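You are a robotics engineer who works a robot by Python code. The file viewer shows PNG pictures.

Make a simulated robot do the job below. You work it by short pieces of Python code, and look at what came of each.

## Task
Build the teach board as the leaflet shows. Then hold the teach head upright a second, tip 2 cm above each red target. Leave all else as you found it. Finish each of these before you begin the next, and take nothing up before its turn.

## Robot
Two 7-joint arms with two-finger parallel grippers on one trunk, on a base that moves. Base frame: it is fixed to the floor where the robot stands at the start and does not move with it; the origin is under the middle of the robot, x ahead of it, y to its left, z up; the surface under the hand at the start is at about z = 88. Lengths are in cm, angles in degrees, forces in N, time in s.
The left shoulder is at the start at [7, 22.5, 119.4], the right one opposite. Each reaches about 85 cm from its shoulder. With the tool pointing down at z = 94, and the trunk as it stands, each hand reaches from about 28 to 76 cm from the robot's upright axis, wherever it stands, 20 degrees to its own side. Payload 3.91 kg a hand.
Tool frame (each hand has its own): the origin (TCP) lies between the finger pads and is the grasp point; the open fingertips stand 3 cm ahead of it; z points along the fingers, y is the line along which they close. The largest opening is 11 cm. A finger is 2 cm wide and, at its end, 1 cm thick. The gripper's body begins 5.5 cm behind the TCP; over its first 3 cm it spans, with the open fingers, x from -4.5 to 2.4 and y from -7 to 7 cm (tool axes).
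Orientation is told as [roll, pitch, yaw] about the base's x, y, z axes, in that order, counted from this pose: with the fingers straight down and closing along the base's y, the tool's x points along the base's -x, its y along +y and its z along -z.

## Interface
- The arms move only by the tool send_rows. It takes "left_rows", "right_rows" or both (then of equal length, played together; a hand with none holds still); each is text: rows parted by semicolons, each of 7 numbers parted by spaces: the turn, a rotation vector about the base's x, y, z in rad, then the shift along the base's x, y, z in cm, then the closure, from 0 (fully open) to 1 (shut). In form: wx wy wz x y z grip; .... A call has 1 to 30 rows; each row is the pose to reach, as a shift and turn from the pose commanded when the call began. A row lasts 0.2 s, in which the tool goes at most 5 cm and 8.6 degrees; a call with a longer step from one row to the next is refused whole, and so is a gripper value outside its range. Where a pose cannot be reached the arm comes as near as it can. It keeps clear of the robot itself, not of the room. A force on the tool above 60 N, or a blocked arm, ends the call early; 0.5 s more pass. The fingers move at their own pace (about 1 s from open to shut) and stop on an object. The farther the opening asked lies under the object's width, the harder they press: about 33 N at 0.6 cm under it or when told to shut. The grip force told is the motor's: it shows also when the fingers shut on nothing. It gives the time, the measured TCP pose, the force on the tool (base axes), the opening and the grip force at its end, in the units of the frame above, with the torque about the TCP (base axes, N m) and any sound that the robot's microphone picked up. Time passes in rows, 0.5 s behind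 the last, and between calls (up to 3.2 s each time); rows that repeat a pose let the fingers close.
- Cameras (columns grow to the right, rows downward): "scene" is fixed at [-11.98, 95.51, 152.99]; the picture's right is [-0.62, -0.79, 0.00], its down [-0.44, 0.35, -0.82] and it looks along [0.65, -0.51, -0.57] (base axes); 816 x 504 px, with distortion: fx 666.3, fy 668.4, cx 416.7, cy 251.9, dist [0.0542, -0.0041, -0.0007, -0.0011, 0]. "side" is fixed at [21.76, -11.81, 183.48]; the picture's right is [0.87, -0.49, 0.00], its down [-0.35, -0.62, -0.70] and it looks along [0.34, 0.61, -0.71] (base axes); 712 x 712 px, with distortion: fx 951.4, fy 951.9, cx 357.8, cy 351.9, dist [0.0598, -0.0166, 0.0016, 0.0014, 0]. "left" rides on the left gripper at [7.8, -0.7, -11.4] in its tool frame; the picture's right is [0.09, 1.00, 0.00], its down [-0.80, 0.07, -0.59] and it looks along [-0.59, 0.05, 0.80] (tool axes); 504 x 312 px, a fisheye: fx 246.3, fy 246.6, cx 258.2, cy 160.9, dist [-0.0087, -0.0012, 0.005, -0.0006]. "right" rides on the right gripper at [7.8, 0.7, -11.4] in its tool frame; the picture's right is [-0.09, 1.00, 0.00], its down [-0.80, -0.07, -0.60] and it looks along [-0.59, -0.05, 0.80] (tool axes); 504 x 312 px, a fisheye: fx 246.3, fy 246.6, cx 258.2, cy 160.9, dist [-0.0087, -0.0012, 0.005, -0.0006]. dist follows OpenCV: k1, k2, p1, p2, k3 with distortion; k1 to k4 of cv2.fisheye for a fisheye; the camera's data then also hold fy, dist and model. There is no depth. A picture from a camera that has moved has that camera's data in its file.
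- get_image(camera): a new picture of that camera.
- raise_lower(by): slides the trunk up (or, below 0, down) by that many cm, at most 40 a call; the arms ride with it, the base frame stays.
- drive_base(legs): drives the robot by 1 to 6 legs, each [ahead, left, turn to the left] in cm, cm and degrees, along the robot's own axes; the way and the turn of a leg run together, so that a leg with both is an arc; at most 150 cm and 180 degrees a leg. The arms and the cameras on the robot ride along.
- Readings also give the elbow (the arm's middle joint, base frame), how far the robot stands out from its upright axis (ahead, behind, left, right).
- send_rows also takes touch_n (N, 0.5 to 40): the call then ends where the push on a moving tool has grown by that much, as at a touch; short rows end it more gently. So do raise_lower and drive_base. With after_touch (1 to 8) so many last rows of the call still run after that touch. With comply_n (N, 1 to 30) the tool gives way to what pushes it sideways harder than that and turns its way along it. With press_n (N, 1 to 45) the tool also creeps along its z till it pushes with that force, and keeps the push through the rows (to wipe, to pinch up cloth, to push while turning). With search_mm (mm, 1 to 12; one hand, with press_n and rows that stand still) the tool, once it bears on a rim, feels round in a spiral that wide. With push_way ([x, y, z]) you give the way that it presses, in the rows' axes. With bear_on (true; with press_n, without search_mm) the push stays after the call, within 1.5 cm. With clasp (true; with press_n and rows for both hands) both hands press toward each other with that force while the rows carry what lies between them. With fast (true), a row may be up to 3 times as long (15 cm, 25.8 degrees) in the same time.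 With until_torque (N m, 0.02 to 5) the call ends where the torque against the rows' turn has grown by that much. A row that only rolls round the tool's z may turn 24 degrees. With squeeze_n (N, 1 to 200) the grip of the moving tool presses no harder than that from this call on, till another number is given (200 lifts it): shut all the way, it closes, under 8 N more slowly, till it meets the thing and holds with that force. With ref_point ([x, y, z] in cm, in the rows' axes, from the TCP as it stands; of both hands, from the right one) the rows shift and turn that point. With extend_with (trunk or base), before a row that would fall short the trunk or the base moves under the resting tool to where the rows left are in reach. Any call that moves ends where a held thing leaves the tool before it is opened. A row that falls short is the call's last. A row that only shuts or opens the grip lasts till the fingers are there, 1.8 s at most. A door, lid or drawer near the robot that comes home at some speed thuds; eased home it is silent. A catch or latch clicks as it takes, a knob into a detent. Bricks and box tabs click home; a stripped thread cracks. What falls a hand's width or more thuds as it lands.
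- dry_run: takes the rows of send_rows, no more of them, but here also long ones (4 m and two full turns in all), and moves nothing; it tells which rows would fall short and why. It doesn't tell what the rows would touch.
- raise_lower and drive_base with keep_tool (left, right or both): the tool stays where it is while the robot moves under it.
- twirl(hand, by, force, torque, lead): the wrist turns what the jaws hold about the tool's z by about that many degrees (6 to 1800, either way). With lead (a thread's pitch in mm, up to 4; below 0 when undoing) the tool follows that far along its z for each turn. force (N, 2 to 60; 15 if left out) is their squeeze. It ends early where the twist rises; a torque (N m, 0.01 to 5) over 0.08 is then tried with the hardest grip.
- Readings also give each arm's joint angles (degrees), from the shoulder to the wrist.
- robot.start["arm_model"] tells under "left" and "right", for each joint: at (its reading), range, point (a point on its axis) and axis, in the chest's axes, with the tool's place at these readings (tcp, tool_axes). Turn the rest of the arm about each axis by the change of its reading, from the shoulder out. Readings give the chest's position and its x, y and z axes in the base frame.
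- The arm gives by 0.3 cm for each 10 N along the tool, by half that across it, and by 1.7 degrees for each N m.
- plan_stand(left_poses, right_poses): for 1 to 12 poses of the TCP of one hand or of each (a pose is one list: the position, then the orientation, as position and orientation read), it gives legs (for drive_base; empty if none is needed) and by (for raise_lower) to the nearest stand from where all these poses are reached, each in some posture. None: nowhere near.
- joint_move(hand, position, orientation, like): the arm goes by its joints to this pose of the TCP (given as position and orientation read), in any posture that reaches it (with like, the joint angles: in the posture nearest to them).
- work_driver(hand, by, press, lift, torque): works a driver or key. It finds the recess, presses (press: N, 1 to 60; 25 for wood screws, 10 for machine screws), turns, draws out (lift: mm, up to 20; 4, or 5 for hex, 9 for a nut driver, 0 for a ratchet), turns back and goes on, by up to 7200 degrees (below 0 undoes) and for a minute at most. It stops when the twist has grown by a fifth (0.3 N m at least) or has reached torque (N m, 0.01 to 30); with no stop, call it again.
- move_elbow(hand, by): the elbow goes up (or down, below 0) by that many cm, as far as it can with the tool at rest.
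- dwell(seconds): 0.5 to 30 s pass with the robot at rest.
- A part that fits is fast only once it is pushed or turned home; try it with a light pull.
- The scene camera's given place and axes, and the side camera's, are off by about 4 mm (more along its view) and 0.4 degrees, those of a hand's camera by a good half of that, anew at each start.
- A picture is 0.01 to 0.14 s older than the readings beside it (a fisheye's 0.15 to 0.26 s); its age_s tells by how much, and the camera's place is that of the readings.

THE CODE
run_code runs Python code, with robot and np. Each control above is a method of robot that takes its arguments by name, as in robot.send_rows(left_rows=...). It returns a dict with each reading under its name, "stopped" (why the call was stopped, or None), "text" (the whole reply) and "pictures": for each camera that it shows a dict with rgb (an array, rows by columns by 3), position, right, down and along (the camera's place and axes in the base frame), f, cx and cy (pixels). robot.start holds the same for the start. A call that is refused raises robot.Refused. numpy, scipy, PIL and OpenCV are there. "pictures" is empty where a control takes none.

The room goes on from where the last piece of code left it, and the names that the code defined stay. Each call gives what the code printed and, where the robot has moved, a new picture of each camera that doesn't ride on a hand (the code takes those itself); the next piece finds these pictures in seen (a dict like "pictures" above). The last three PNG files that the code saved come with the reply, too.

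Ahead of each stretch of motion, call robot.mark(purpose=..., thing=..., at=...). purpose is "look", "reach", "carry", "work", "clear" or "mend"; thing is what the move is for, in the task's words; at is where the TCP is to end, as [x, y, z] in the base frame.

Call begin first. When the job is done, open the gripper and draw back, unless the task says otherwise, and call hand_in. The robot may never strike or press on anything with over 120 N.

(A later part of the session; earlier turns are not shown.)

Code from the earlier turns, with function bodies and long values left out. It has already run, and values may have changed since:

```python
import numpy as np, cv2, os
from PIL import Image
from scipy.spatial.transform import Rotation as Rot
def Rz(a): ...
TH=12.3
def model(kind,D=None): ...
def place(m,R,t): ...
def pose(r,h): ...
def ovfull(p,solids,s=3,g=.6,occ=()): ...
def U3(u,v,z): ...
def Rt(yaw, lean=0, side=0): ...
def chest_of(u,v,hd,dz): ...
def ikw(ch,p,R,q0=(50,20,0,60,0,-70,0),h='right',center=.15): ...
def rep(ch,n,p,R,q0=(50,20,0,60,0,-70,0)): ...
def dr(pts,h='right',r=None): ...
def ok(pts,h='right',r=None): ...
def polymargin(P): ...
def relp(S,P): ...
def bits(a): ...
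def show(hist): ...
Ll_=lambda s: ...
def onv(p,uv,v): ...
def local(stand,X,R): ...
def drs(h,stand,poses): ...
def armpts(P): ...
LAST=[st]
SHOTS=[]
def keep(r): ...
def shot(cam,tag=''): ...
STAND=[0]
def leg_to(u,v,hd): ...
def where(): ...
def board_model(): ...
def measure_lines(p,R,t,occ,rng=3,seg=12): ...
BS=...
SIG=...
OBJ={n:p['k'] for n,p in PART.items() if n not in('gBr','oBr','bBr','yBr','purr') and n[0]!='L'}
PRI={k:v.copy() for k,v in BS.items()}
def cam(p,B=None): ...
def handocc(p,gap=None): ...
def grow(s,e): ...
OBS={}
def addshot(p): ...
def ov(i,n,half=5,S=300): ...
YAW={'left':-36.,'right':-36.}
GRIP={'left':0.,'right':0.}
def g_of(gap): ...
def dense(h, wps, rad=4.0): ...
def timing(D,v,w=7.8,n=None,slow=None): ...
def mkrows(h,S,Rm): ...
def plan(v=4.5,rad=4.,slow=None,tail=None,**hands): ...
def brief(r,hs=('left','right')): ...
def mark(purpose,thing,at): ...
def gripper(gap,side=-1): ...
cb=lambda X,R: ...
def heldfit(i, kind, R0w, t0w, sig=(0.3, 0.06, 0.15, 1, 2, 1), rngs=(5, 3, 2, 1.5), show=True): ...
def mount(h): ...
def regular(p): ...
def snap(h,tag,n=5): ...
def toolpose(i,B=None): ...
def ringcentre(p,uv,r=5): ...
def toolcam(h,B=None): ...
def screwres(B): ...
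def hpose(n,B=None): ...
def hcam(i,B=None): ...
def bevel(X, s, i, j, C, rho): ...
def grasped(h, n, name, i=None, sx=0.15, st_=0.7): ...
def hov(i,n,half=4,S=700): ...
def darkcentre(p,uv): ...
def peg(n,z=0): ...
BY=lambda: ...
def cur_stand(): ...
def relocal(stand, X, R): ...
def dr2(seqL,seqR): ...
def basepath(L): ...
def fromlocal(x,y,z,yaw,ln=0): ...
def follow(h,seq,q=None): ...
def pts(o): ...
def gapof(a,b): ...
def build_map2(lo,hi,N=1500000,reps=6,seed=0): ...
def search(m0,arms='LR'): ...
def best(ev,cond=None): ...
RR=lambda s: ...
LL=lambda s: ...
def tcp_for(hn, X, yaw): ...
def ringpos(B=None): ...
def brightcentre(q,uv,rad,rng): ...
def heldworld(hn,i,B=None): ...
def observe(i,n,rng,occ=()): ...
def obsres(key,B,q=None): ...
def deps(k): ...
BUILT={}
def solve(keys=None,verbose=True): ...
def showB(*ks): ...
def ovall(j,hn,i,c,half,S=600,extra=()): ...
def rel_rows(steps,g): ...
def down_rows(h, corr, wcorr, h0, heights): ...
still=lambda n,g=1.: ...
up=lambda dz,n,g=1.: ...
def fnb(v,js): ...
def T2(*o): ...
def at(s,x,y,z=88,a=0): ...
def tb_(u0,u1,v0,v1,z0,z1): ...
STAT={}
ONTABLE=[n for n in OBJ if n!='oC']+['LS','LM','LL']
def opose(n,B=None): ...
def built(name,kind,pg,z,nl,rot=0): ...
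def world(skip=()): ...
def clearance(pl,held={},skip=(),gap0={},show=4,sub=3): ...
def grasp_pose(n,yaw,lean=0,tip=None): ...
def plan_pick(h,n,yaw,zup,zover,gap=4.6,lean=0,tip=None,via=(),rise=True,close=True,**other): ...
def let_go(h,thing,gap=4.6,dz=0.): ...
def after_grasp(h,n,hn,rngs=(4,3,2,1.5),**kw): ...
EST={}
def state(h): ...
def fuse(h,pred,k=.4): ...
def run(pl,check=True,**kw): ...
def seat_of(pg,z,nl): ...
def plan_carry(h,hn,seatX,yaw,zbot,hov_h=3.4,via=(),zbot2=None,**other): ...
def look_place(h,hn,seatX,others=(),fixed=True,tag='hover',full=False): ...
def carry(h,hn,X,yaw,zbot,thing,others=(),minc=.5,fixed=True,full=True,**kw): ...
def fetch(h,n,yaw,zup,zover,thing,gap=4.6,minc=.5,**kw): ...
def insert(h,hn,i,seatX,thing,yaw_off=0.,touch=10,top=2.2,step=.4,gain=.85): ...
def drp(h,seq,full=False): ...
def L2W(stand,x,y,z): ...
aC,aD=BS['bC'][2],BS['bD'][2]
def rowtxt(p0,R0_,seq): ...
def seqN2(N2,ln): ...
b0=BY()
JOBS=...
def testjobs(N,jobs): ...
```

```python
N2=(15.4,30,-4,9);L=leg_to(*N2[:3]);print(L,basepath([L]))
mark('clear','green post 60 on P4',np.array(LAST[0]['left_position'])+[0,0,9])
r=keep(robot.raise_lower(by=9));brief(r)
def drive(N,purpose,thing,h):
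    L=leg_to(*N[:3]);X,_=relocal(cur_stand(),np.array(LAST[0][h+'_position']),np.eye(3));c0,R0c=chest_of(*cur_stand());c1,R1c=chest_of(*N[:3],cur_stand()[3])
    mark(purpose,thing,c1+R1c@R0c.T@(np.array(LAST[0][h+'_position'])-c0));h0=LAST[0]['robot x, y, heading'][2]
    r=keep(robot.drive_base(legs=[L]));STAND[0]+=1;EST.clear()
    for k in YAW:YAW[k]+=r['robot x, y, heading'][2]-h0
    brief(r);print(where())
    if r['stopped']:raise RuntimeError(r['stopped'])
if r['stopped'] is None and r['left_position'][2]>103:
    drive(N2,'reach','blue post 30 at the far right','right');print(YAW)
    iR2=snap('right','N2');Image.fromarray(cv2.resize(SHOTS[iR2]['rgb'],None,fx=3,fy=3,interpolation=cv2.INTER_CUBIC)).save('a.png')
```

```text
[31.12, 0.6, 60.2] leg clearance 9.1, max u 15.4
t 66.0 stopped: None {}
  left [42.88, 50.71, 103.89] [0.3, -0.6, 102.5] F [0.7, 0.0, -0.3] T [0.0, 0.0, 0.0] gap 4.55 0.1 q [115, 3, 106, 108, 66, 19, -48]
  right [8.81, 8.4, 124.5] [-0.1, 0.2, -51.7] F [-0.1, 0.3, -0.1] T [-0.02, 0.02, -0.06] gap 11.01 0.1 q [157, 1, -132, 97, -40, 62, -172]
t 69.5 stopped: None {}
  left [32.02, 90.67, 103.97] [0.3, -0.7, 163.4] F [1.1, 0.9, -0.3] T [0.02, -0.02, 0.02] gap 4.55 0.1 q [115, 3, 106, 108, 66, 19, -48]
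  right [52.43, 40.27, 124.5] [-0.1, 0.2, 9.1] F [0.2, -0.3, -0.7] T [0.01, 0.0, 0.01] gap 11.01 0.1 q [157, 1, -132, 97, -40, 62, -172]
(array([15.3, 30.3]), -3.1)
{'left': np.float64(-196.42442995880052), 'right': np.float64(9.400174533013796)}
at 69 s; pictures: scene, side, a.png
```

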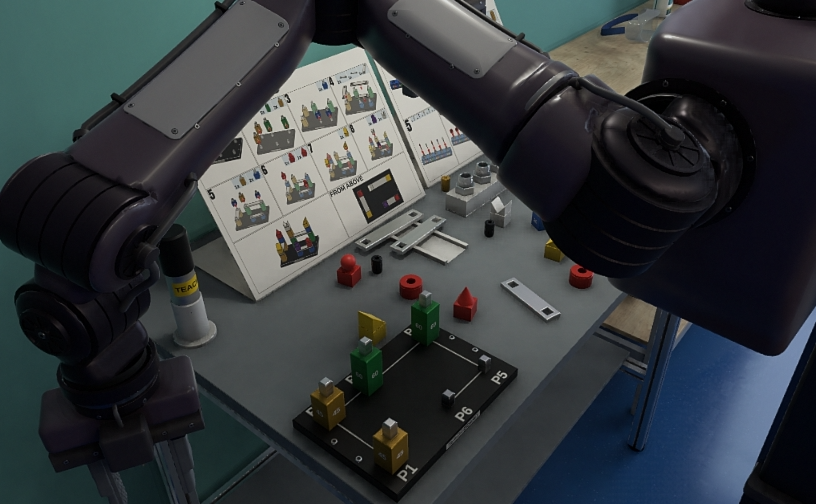

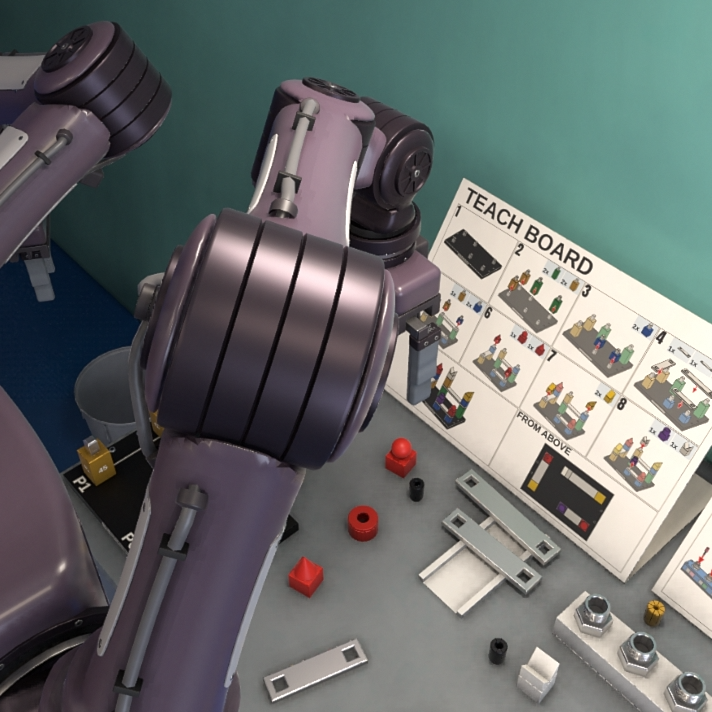

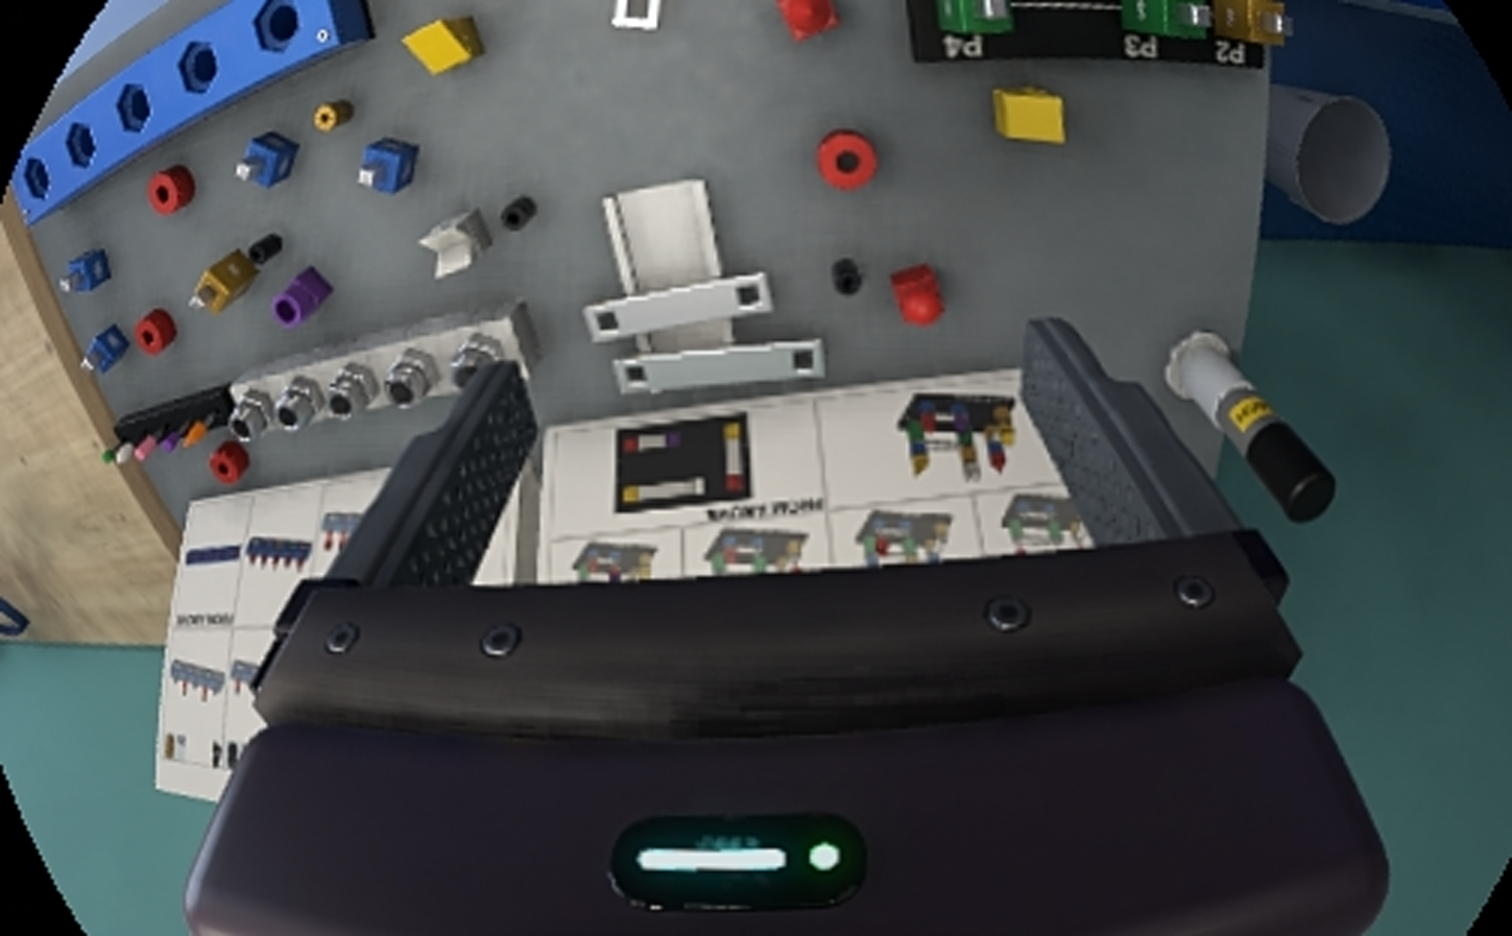

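```python
def refresh(i,names,rngs=(3,2,1.5),full=True):
    for rg in rngs:
        for n in names:observe(i,n,rg,[grow(s,.05) for m in ONTABLE+list(BUILT) if m!=n for s in place(model(OBJ[m]),*opose(m))]+[v for k,v in STAT.items() if k[:4] in('ring','coll','fixt')])
        solve(None if full and rg==rngs[-1] else ['shot%d'%i]*('shot%d'%i in BS)+list(names),rg==rngs[-1])
refresh(iR2,['bA','bB','bC','bD','oB','pur','V','yB','yA','ball'])
showB('cam_right','bA','bB','bC','bD','oB','pur','V','yB','yA','ball')
N2=cur_stand();aC=BS['bC'][2]
Hc=np.r_[BS['bC'][:2],98.8]
pl=plan(right=[(L2W(N2,50,-22,112),-90,0,g_of(4.8)),(L2W(N2,48.5,-48,103),None,None,None),(Hc+[0,0,1.5],aC-180,0,None),(Hc,aC-180,0,g_of(4.8))],rad=8)
print(pl['n']);c=clearance(pl)
if min(v[0] for v in c.values())>1:
    mark('reach','blue post 30 at the far right',Hc);run(pl)
    i=snap('right','bC hover');refresh(i,['bC','bD']);showB('cam_right','bC','bD','shot%d'%i)
    Image.fromarray(ovfull(cam(SHOTS[i]),[s for n in('bC','bD','oB','bB') for s in place(model(OBJ[n]),*opose(n))]+[STAT['fixture'],STAT['bench'],STAT['bits']],3,.8)).save('a.png')
```

```text
rms 0.61 1127 screws 0.39
cam_right [ 0.11 -0.06  0.38  0.17  0.03  0.  ] [0.01 0.04 0.04 0.08 0.06 0.05]
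bA [54.1  14.22 71.99] [0.05 0.04 2.25]
bB [52.59  3.8  57.07] [0.06 0.04 2.06]
bC [ 59.53 -21.33   1.09] [0.09 0.11 3.63]
bD [ 67.6  -22.01  32.87] [0.11 0.13 2.55]
oB [61.75 -2.42 38.89] [0.07 0.05 1.25]
pur [63.67  4.93 39.24] [0.07 0.05 1.89]
V [59.76 19.28 19.04] [0.05 0.03 0.54]
yB [ 46.29  19.49 199.68] [0.04 0.03 1.4 ]
yA [ 48.95  55.51 103.36] [0.02 0.03 0.79]
ball [62.35 50.58 25.98] [0.03 0.03 0.99]
26
clearance [('bC', (3.1, 26.0)), ('oB', (4.83, 22.7)), ('bD', (4.95, 24.3)), ('chucks', (5.24, 20.7))]
  off [-0.35 -0.15  0.06]
t 75.2 stopped: None {"right joints allow a turn about the tool's z of": [270.0, -80.0]}
  right [59.18, -21.48, 98.86] [0.2, -0.2, -179.2] F [-0.3, 0.9, 0.2] T [0.01, 0.02, -0.03] gap 4.8 0.0 q [117, 77, -132, 67, -78, 11, -93]
rms 0.6 1148 screws 0.44
cam_right [ 0.11 -0.05  0.4   0.24 -0.02  0.03] [0.01 0.04 0.04 0.07 0.06 0.04]
bC [ 59.67 -21.37  -1.97] [0.04 0.04 0.66]
bD [ 67.78 -22.07  32.77] [0.04 0.05 1.5 ]
shot29 [-0.03 -0.01  0.01 -0.    0.01 -0.  ] [0.04 0.04 0.04 0.08 0.08 0.08]
at 75 s; pictures: scene, side, a.png
```

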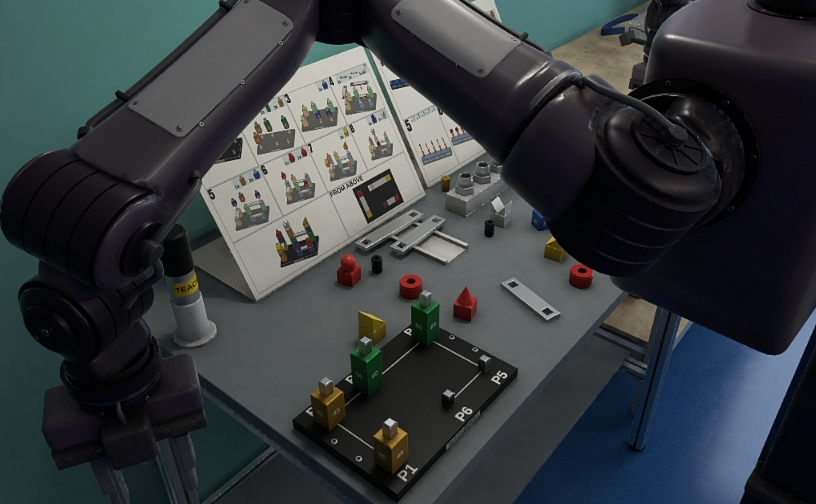

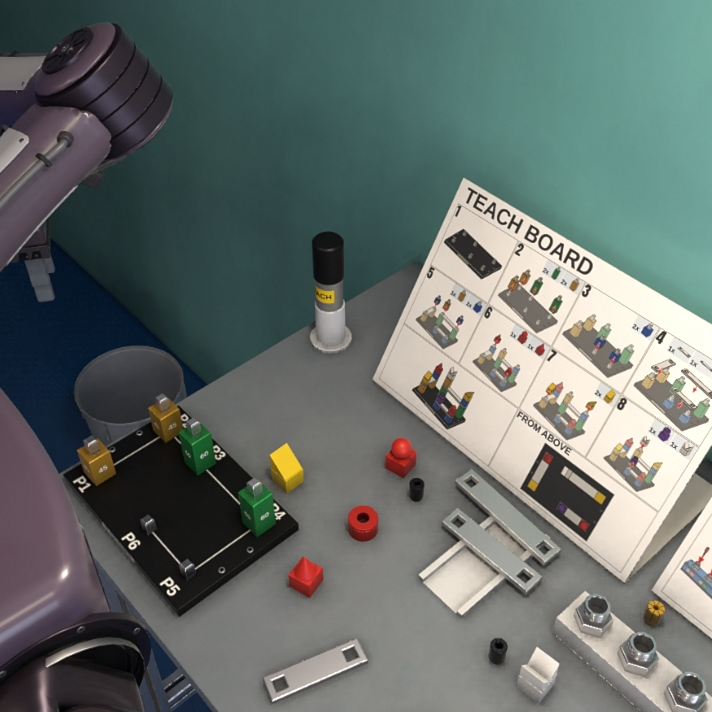

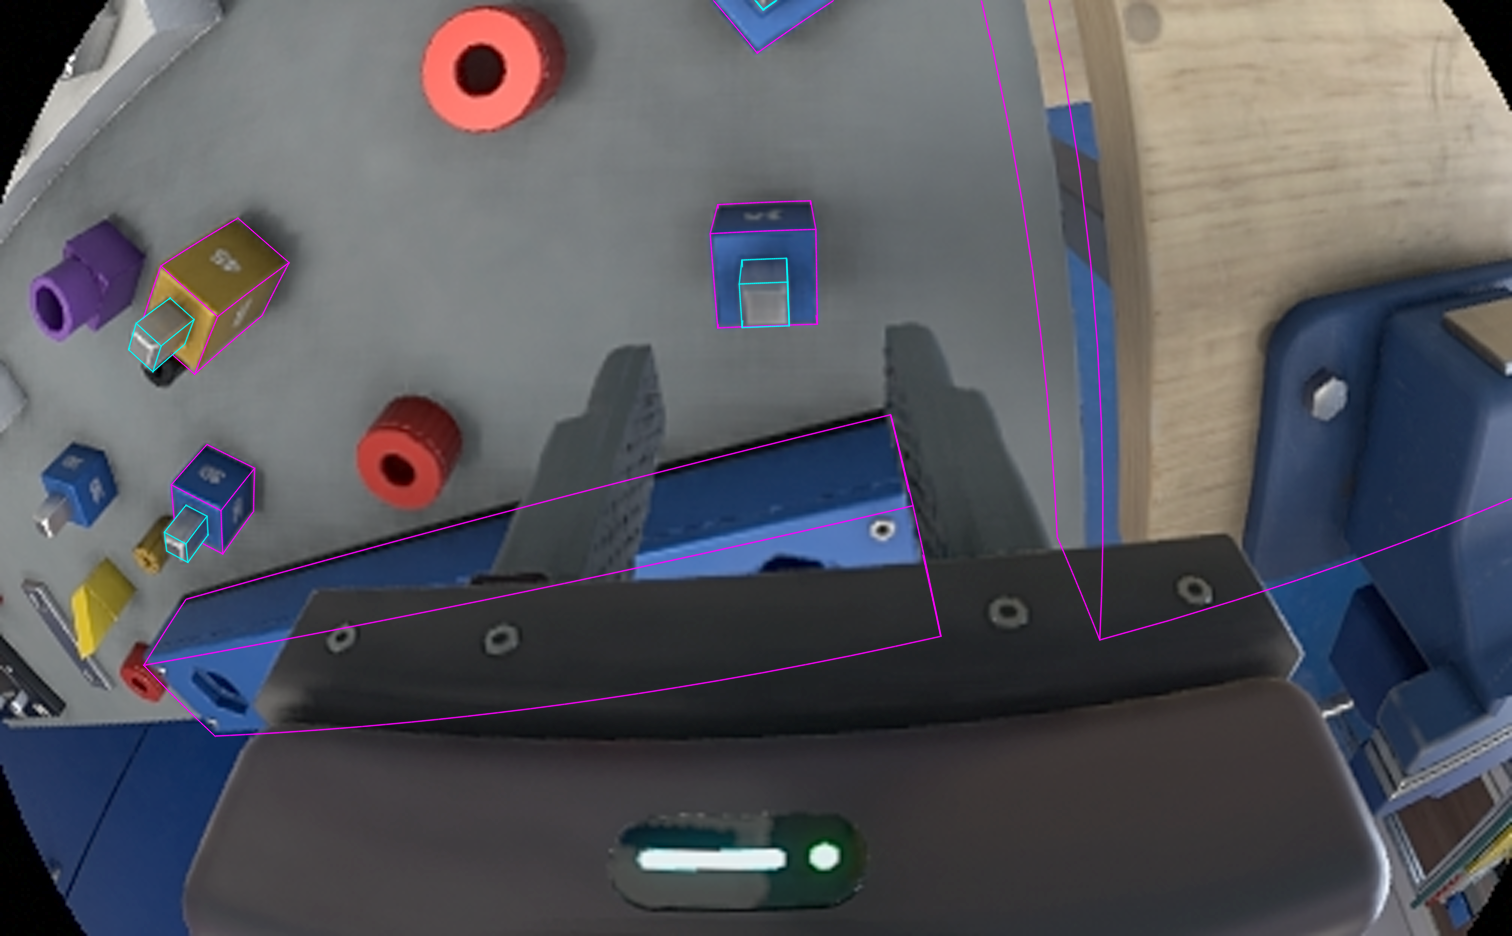

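```python
print(LAST[0]['right_elbow']);refresh(i,['bC','bD','oB','bB','pur','bA']);EST['right']=toolpose(i)[0]
def after_grasp(h,n,hn,rngs=(4,3,2,1.5),**kw):
    i=snap(h,n+' held');grasped(h,n,hn,i,sx=.25,st_=.25);SHOTS[i]['held']=hn
    for rg in rngs:observe(i,hn,rg);solve([hn],False)
    showB(hn);ONTABLE.remove(n);return i
i=fetch('right','bC',BS['bC'][2]-180,None,96,'blue post 30 at the far right',gap=4.8,rise=False)
X=seat_of('P5',0,0)
def via_l(x,y,z): return L2W(cur_stand(),x,y,z)
pl=plan_carry('right','h_bC',X,BY()-180,97.5,via=[via_l(47,-45,98.5),via_l(41,-25,98)],zbot2=96);print(pl['n']);clearance(pl,{'right':'h_bC'});print(robot.dry_run(**pl['rows'])['text'])
```

```text
[31.28, -15.78, 130.9]
rms 0.6 1202 screws 0.46
clearance [('table', (0.59, 5.0)), ('bC', (0.99, 2.7)), ('fixture', (3.99, 5.0)), ('ring3', (4.33, 3.0))]
  off [0.04 0.1  0.1 ]
t 78.4 stopped: None {"right joints allow a turn about the tool's z of": [270.0, -90.0]}
  right [59.71, -21.28, 91.69] [-0.2, -0.3, 178.3] F [-0.1, -0.2, -0.1] T [0.01, -0.05, 0.0] gap 2.69 33.0 q [97, 74, -124, 62, -66, 14, -88]
h_bC start [0.02 3.75 0.41 0.   0.  ] y was 0.05 rot 180
h_bC [-0.07  3.82  0.38  0.01 -0.03] [0.03 0.06 0.24 0.01 0.19]
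23
clearance [('table', (-0.18, 0.0)), ('pegP5', (1.6, 23.0)), ('board', (3.4, 23.0)), ('bD', (3.55, 2.7))]
every row is in reach
at 78 s; pictures: scene, side, b.png
```

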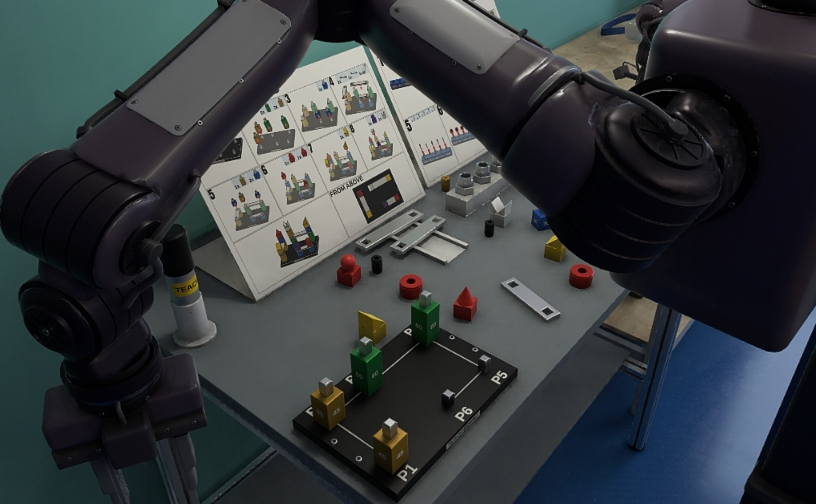

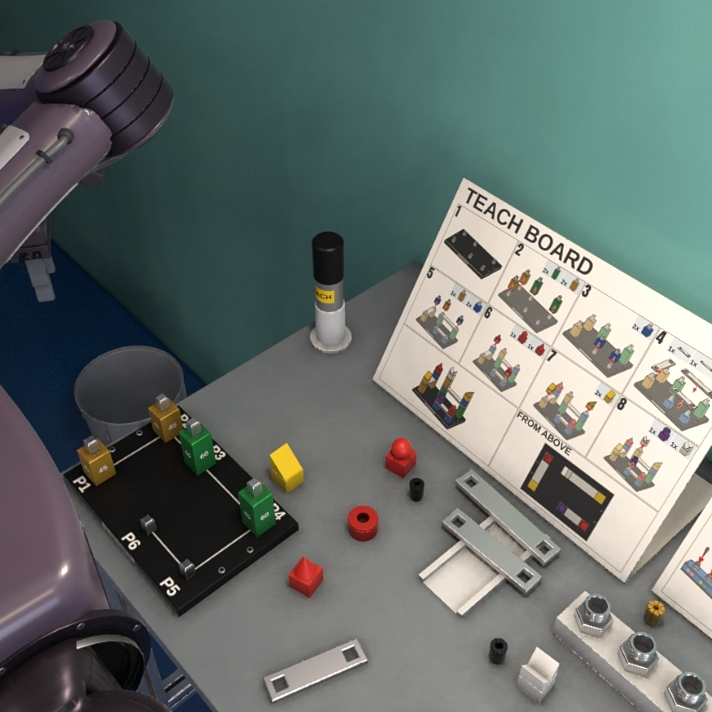

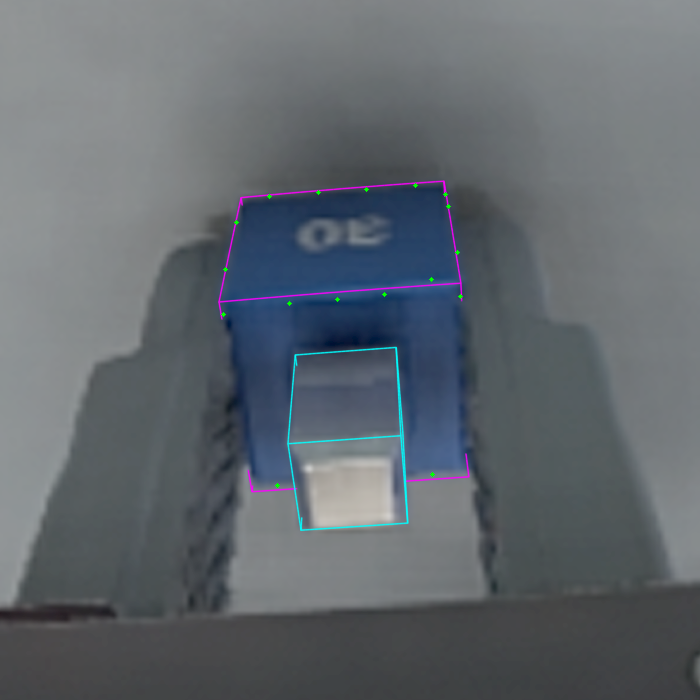

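```python
i=carry('right','h_bC',X,BY()-180,97.5,'blue post 30 to peg P5',('P4a','P3a'),via=[via_l(47,-45,98.5),via_l(41,-25,98)],zbot2=96,fixed=['scene'])
```

```text
clearance [('table', (-0.18, 0.0)), ('pegP5', (1.6, 23.0)), ('board', (3.4, 23.0)), ('bD', (3.55, 2.7))]
  off [0.08 0.03 0.05]
t 84.1 stopped: None {"right joints allow a turn about the tool's z of": [150.0, -100.0]}
  right [33.24, 48.5, 96.66] [0.1, 0.2, -167.5] F [-0.2, 0.5, -0.8] T [-0.01, -0.03, 0.01] gap 2.69 32.9 q [100, -13, -107, 105, -69, 5, 24]
rms 0.62 1282 screws 0.57
offset [-1.000e-03  1.350e-01  3.484e+00] yaw 0.02 tilt [-0.3  -0.05] {'board': 11, 'rings': 4, 'h_bC': 18, 'P3a': 23}
h_bC [-0.09  3.78  0.2   0.   -0.03] [0.03 0.05 0.23 0.01 0.19]
shot31 [-0.11  0.1   0.1   0.16  0.08  0.07] [0.03 0.03 0.03 0.07 0.07 0.06]
P4a [-0.  0.  0. -0.] [0.04 0.04 1.5  0.02]
P3a [ 0.03 -0.   -0.28  0.  ] [0.02 0.02 0.55 0.02]
at 84 s; pictures: scene, side, a.png
```

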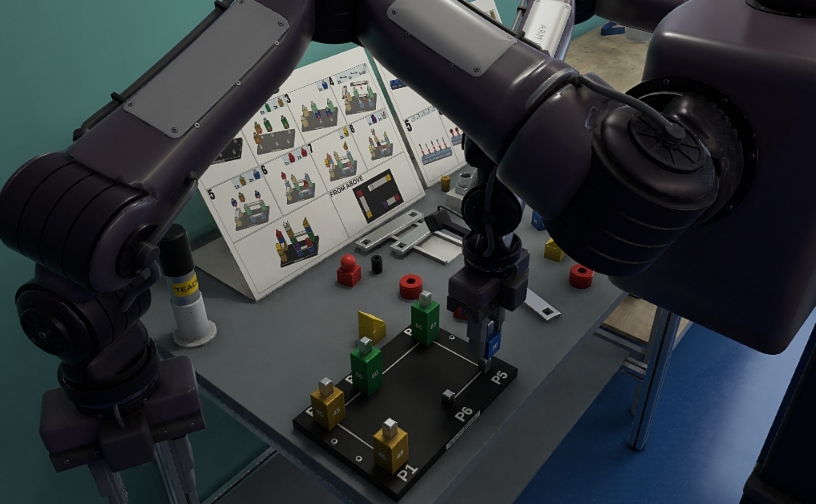

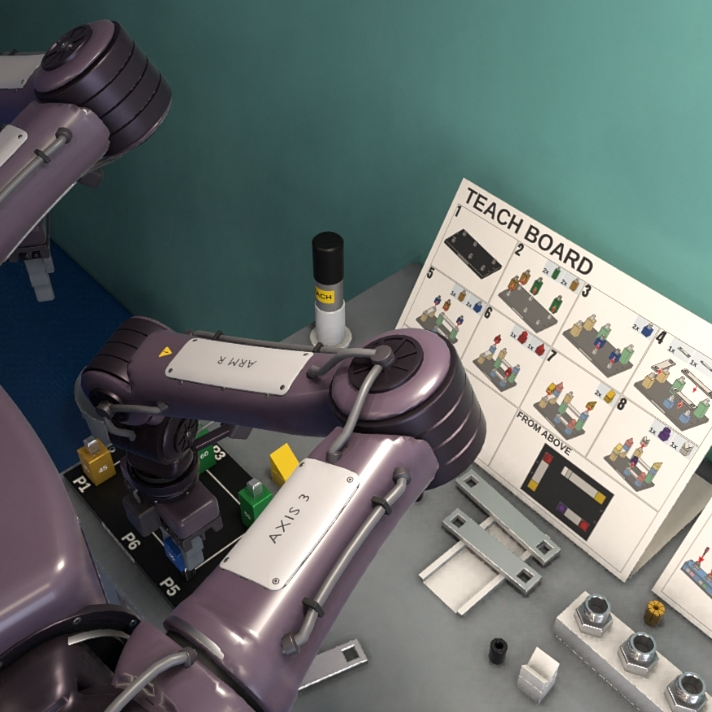

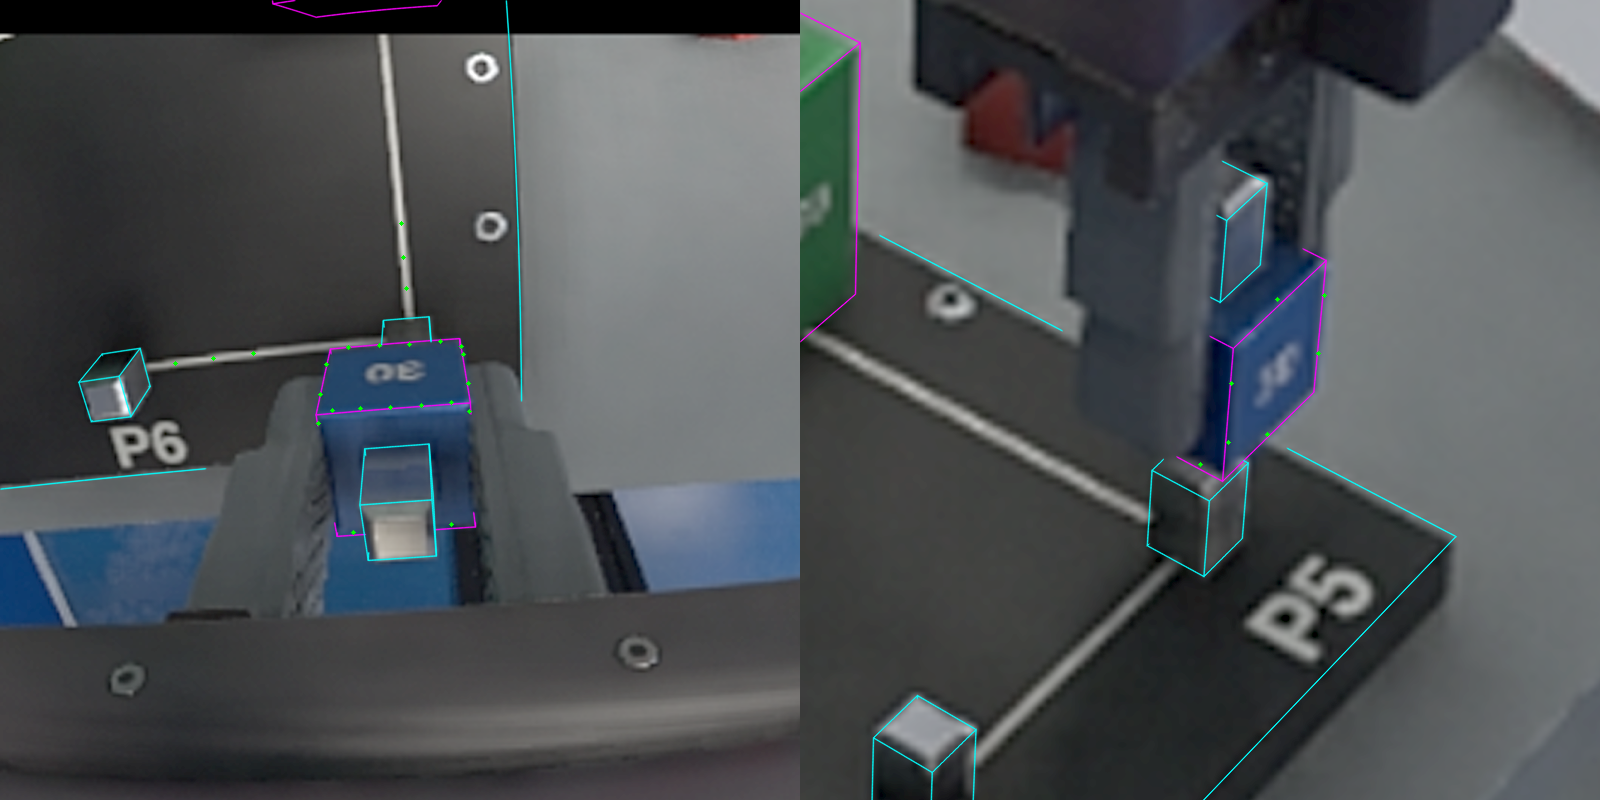

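```python
def addshot(p):
    i=[j for j,s in enumerate(SHOTS) if s is p][0];p['id']=i
    if 'tcp' in p and 'shot%d'%i not in BS:
        k='shot%d'%i;BS[k]=np.zeros(6);PRI[k]=np.zeros(6);SIG[k]=[.08]*3+[.1]*3
    return i
for k in BS:
    if k.startswith('shot'):SIG[k]=[.08]*3+[.1]*3
solve();R,t=heldworld('h_bC',i);print(np.round(Rz(-BY())@(t-seat_of('P5',0,0)),3));X=seat_of('P5',0,0);showB('board','shot%d'%i,'cam_right')
d=insert('right','h_bC',i,X,'blue post 30 onto peg P5')
if abs(d[2])<.2:
    built('P5a','b','P5',0,0);let_go('right','blue post 30 on P5',4.6)
    pl=plan_pick('right','bD',BS['bD'][2]-270,100.5,99.5,gap=4.8,via=[via_l(41,-22,101.5),via_l(48,-44,101.5)]);print(pl['n']);clearance(dict(pl,S={k:v[:-1] for k,v in pl['S'].items()}),show=6);print(robot.dry_run(**pl['rows'])['text'])
```

```text
rms 0.61 1282 screws 0.49
[-0.037  0.266  3.486]
board [29.01 66.93 89.39 12.48] [0.03 0.03 0.05 0.06]
shot31 [-0.13  0.16  0.08  0.07  0.08  0.02] [0.04 0.03 0.04 0.08 0.09 0.07]
cam_right [ 0.11 -0.02  0.42  0.26  0.05  0.05] [0.01 0.04 0.04 0.08 0.06 0.05]
t 86.7 stopped in row 9 (right hand): F [0.2, 3.9, -0.4] T [0.02, -0.01, 0.0] gap 2.69 {}
from seat [ 0.01 -0.04  0.08]
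t 87.7 stopped: None {'left_mean force': [0.14, 0.23, 0.1], 'right_mean force': [0.37, 1.82, -0.25], "right joints allow a turn about the tool's z of": [150.0, -80.0]}
  right [33.32, 48.19, 93.2] [0.0, 0.0, -167.5] F [-0.2, 0.0, -0.4] T [0.01, 0.02, 0.01] gap 4.59 0.0 q [97, -14, -112, 103, -66, 1, 22]
26
clearance [('table', (0.61, 25.0)), ('board', (0.81, 0.0)), ('P5a', (0.9, 1.7)), ('bD', (1.0, 22.7)), ('pegP5', (1.7, 1.7)), ('V', (2.24, 12.7))]
every row is in reach
at 88 s; pictures: scene, side
```

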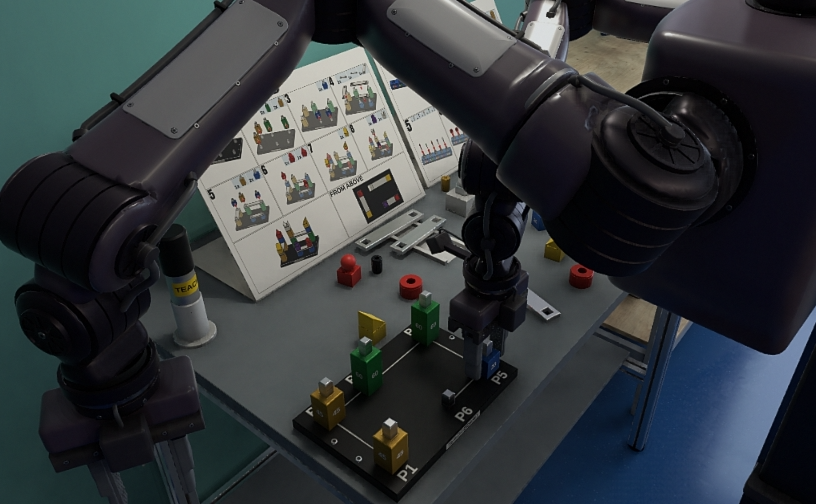

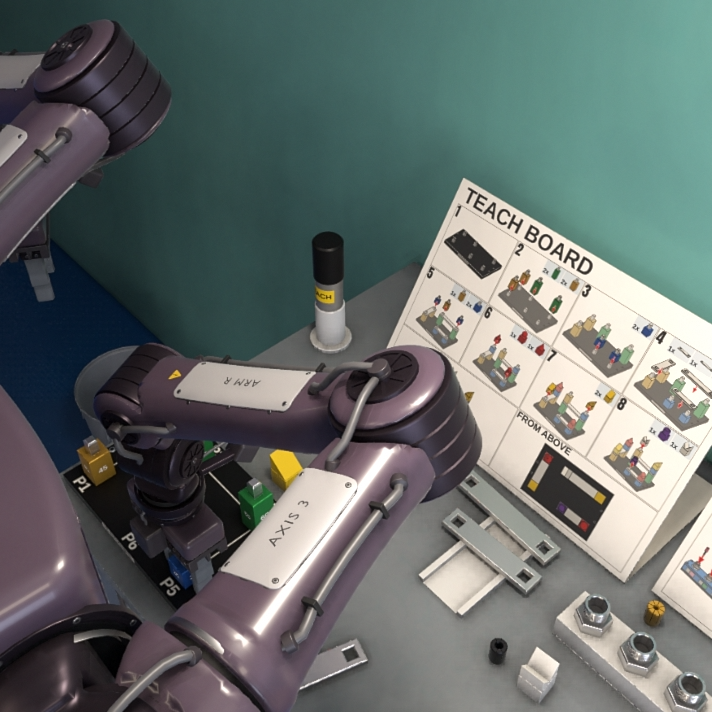

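```python
i=fetch('right','bD',BS['bD'][2]-270,100.5,99.5,'farthest blue post 30',gap=4.8,via=[via_l(41,-22,101.5),via_l(48,-44,101.5)])
N3=(10.5,46.7,-1,9);L=leg_to(*N3[:3]);print(L,basepath([L]))
print(testjobs(N3,JOBS))
```

```text
clearance [('table', (0.61, 25.0)), ('board', (0.81, 0.0)), ('P5a', (0.9, 1.7)), ('bD', (1.0, 22.7))]
  off [ 0.31 -0.52 -0.15]
t 94.3 stopped: None {"right joints allow a turn about the tool's z of": [210.0, -140.0]}
  right [68.07, -22.63, 91.46] [0.1, -0.1, 122.6] F [0.0, -0.3, 1.2] T [0.01, 0.02, 0.0] gap 2.69 33.0 q [84, 47, -135, 22, -62, 43, -35]
h_bD start [-0.54  3.59  0.13  0.    0.  ] y was -0.01 rot 270
h_bD [-0.69  3.65  0.22 -0.   -0.02] [0.03 0.06 0.24 0.01 0.19]
[-5.39, 16.21, 2.1] leg clearance 3.0, max u 15.3
[]
at 94 s; pictures: scene, side, b.png
```

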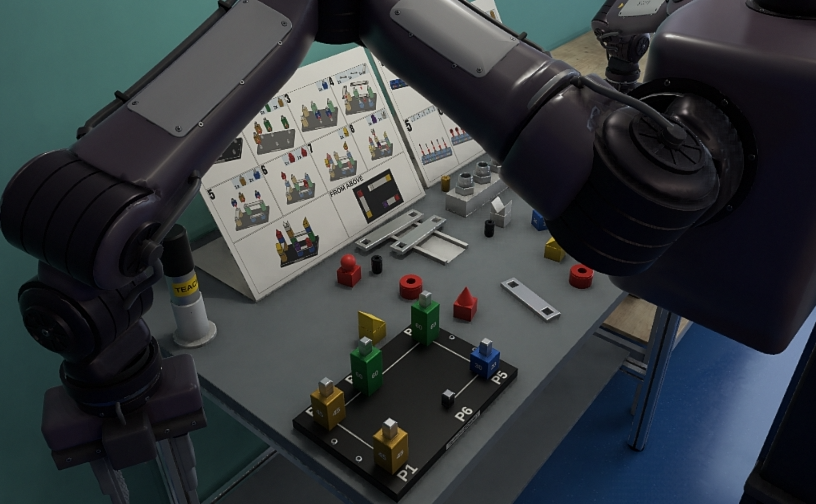

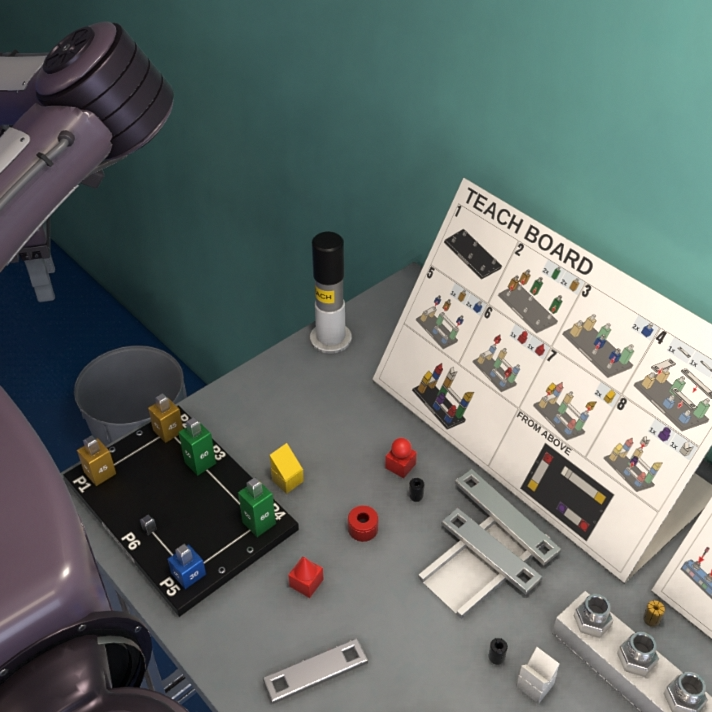

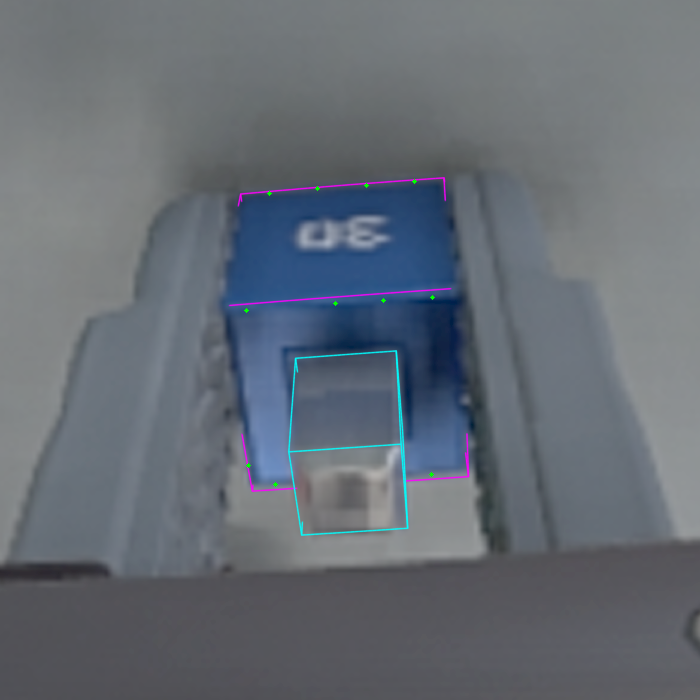

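```python
def seatX(spec):
    pg,z,nl=spec[:3];X=seat_of(pg,z,nl)
    if len(spec)>3:X=X+opose('board')[0]@np.r_[np.mean([BS[n][:2] for n in spec[3]],0)*.7,0]
    return X
def look_place(h,hn,spec,others=(),fixed=('scene',),tag='hover',full=False):
    i=snap(h,hn+' '+tag);SHOTS[i]['held']=hn;js=[]
    for c in fixed:
        j=snap(c,hn+' '+tag,3);SHOTS[j]['link']=i;js.append(j)
    oc=lambda n:[s for m in BUILT if m!=n for s in place(model(OBJ[m]),*opose(m))]
    for rg in(4,3,2,1.5):
        for n in('board','rings')+tuple(others):observe(i,n,rg,[grow(s,.05) for s in oc(n)])
        observe(i,hn,rg)
        for j in js:observe(j,hn,min(rg,3),oc(hn))
        solve(None if full and rg==1.5 else ['shot%d'%i,hn]+[n for n in others],rg==1.5)
    R,t=heldworld(hn,i);Rb,tb=opose('board');w=Rot.from_matrix(Rb.T@R).as_euler('zyx',degrees=True);w[0]-=90*round(w[0]/90)
    up=Rb.T@R[:,2];print('offset',np.round(Rb.T@(t-seatX(spec)),3).tolist(),'yaw',round(w[0],2),'tilt',np.round(np.degrees(up[:2]),2),{n:len(OBS[(i,n)][0]) for n in('board','rings',hn)+tuple(others) if (i,n) in OBS});showB(hn,'shot%d'%i,*others)
    EST[h]=toolpose(i)[0];ex=[s for m in BUILT for s in place(model(OBJ[m]),*opose(m))]
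    Image.fromarray(np.hstack([ovall(i,hn,i,t,11,900,ex)]+[ovall(j,hn,i,t,8,900,ex) for j in js])).save('a.png')
    return i
def carry(h,hn,spec,yaw,zbot,thing,others=(),minc=.5,fixed=('scene',),full=True,**kw):
    pl=plan_carry(h,hn,seatX(spec),yaw,zbot,**kw);c=clearance(pl,{h:hn})
    if min(v[0] for k,v in c.items() if k!='table')<minc: raise RuntimeError('tight')
    mark('carry',thing,pl['H']);run(pl);return look_place(h,hn,spec,others,fixed=fixed,full=full)
def plan_carry(h,hn,X,yaw,zbot,hov_h=3.4,via=(),zbot2=None,rise=True,**other):
    s,_=state(h);Hh,ln=tcp_for(hn,X+[0,0,hov_h],yaw);dz=Hh[2]-(X[2]+hov_h);z1=zbot+dz;z2=max((zbot if zbot2 is None else zbot2)+dz,Hh[2]+2.5)
    w=[(np.r_[s[:2],z1],s[3],s[4],1.)]*rise+[(np.array(v,float)+[0,0,dz],None,None,None) for v in via]+[(np.r_[Hh[:2],z2],yaw,ln,1.),(Hh,yaw,ln,1.)]
    slow=lambda D:np.where((np.linalg.norm(D[:,:3]-s[:3],axis=1)<5)&rise,2.6,np.where(np.linalg.norm(D[:,:3]-Hh,axis=1)<3,2.2,9))
    pl=plan(rad=2.5,slow=slow,**{h:w},**other);pl['H']=Hh;return pl
s,_=state('right');Lf=s[:3]+[0,0,9.5]+U3(-2,2,0)
pl=plan(right=[(s[:3]+[0,0,6],None,None,None),(Lf,s[3],s[4],1.)],v=3,rad=2.5);clearance(pl,{'right':'h_bD'})
mark('carry','blue post 30 to peg P6',Lf);run(pl)
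drive(N3,'carry','blue post 30 to peg P6','right')
spec=('P6',0,0);i=carry('right','h_bD',spec,BY()-270,None or 97.5,'blue post 30 to peg P6',('P5a','P4a','P3a'),rise=False,via=[via_l(47,-38,99),via_l(38,-12,99.5)],zbot2=97.5)
```

```text
clearance [('table', (-0.13, 0.0)), ('bits', (2.37, 0.0)), ('bench', (3.99, 0.7)), ('ring3', (4.02, 3.0))]
  off [-0.15  0.24  0.18]
t 96.3 stopped: None {"right joints allow a turn about the tool's z of": [210.0, -140.0]}
  right [65.43, -20.83, 101.2] [0.1, 0.0, 122.7] F [0.1, -0.6, 0.0] T [-0.03, 0.0, -0.05] gap 2.69 32.7 q [108, 63, -129, 49, -78, 21, -38]
t 98.4 stopped: None {}
  left [22.02, 106.43, 104.07] [0.2, -0.6, 165.3] F [-0.1, 0.0, 0.6] T [-0.02, 0.0, 0.0] gap 4.55 0.0 q [115, 3, 106, 108, 66, 19, -48]
  right [59.22, -3.67, 101.18] [0.1, 0.0, 124.7] F [0.5, 0.7, -0.6] T [-0.03, 0.02, 0.05] gap 2.69 32.6 q [108, 62, -129, 48, -78, 21, -38]
(array([10.7, 46.9]), -1.3)
clearance [('pegP6', (1.6, 18.0)), ('V', (2.51, 5.0)), ('P4a', (2.54, 13.0)), ('oB', (3.32, 0.0))]
  off [ 0.1  -0.19 -0.07]
t 103.0 stopped: None {"right joints allow a turn about the tool's z of": [70.0, -270.0]}
  right [31.63, 55.31, 96.37] [-0.1, -0.1, 102.6] F [0.4, -0.7, -0.3] T [0.02, -0.01, 0.04] gap 2.69 33.2 q [101, 8, -111, 116, -67, 1, 105]
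rms 0.61 1383 screws 0.48
offset [-0.024, -0.079, 3.459] yaw 0.2 tilt [-0.02  0.18] {'board': 19, 'h_bD': 11, 'P5a': 10, 'P4a': 24, 'P3a': 16}
h_bD [-0.66  3.56  0.35 -0.   -0.01] [0.03 0.04 0.23 0.01 0.19]
shot34 [-0.11  0.1   0.06 -0.01  0.08  0.07] [0.03 0.04 0.04 0.09 0.09 0.07]
P5a [-0.04 -0.02 -0.29 -0.  ] [0.01 0.02 0.63 0.02]
P4a [ 0.01  0.04  0.5  -0.01] [0.02 0.01 0.47 0.02]
P3a [ 0.02  0.01 -0.31  0.01] [0.01 0.02 0.46 0.02]
at 103 s; pictures: scene, side, a.png
```

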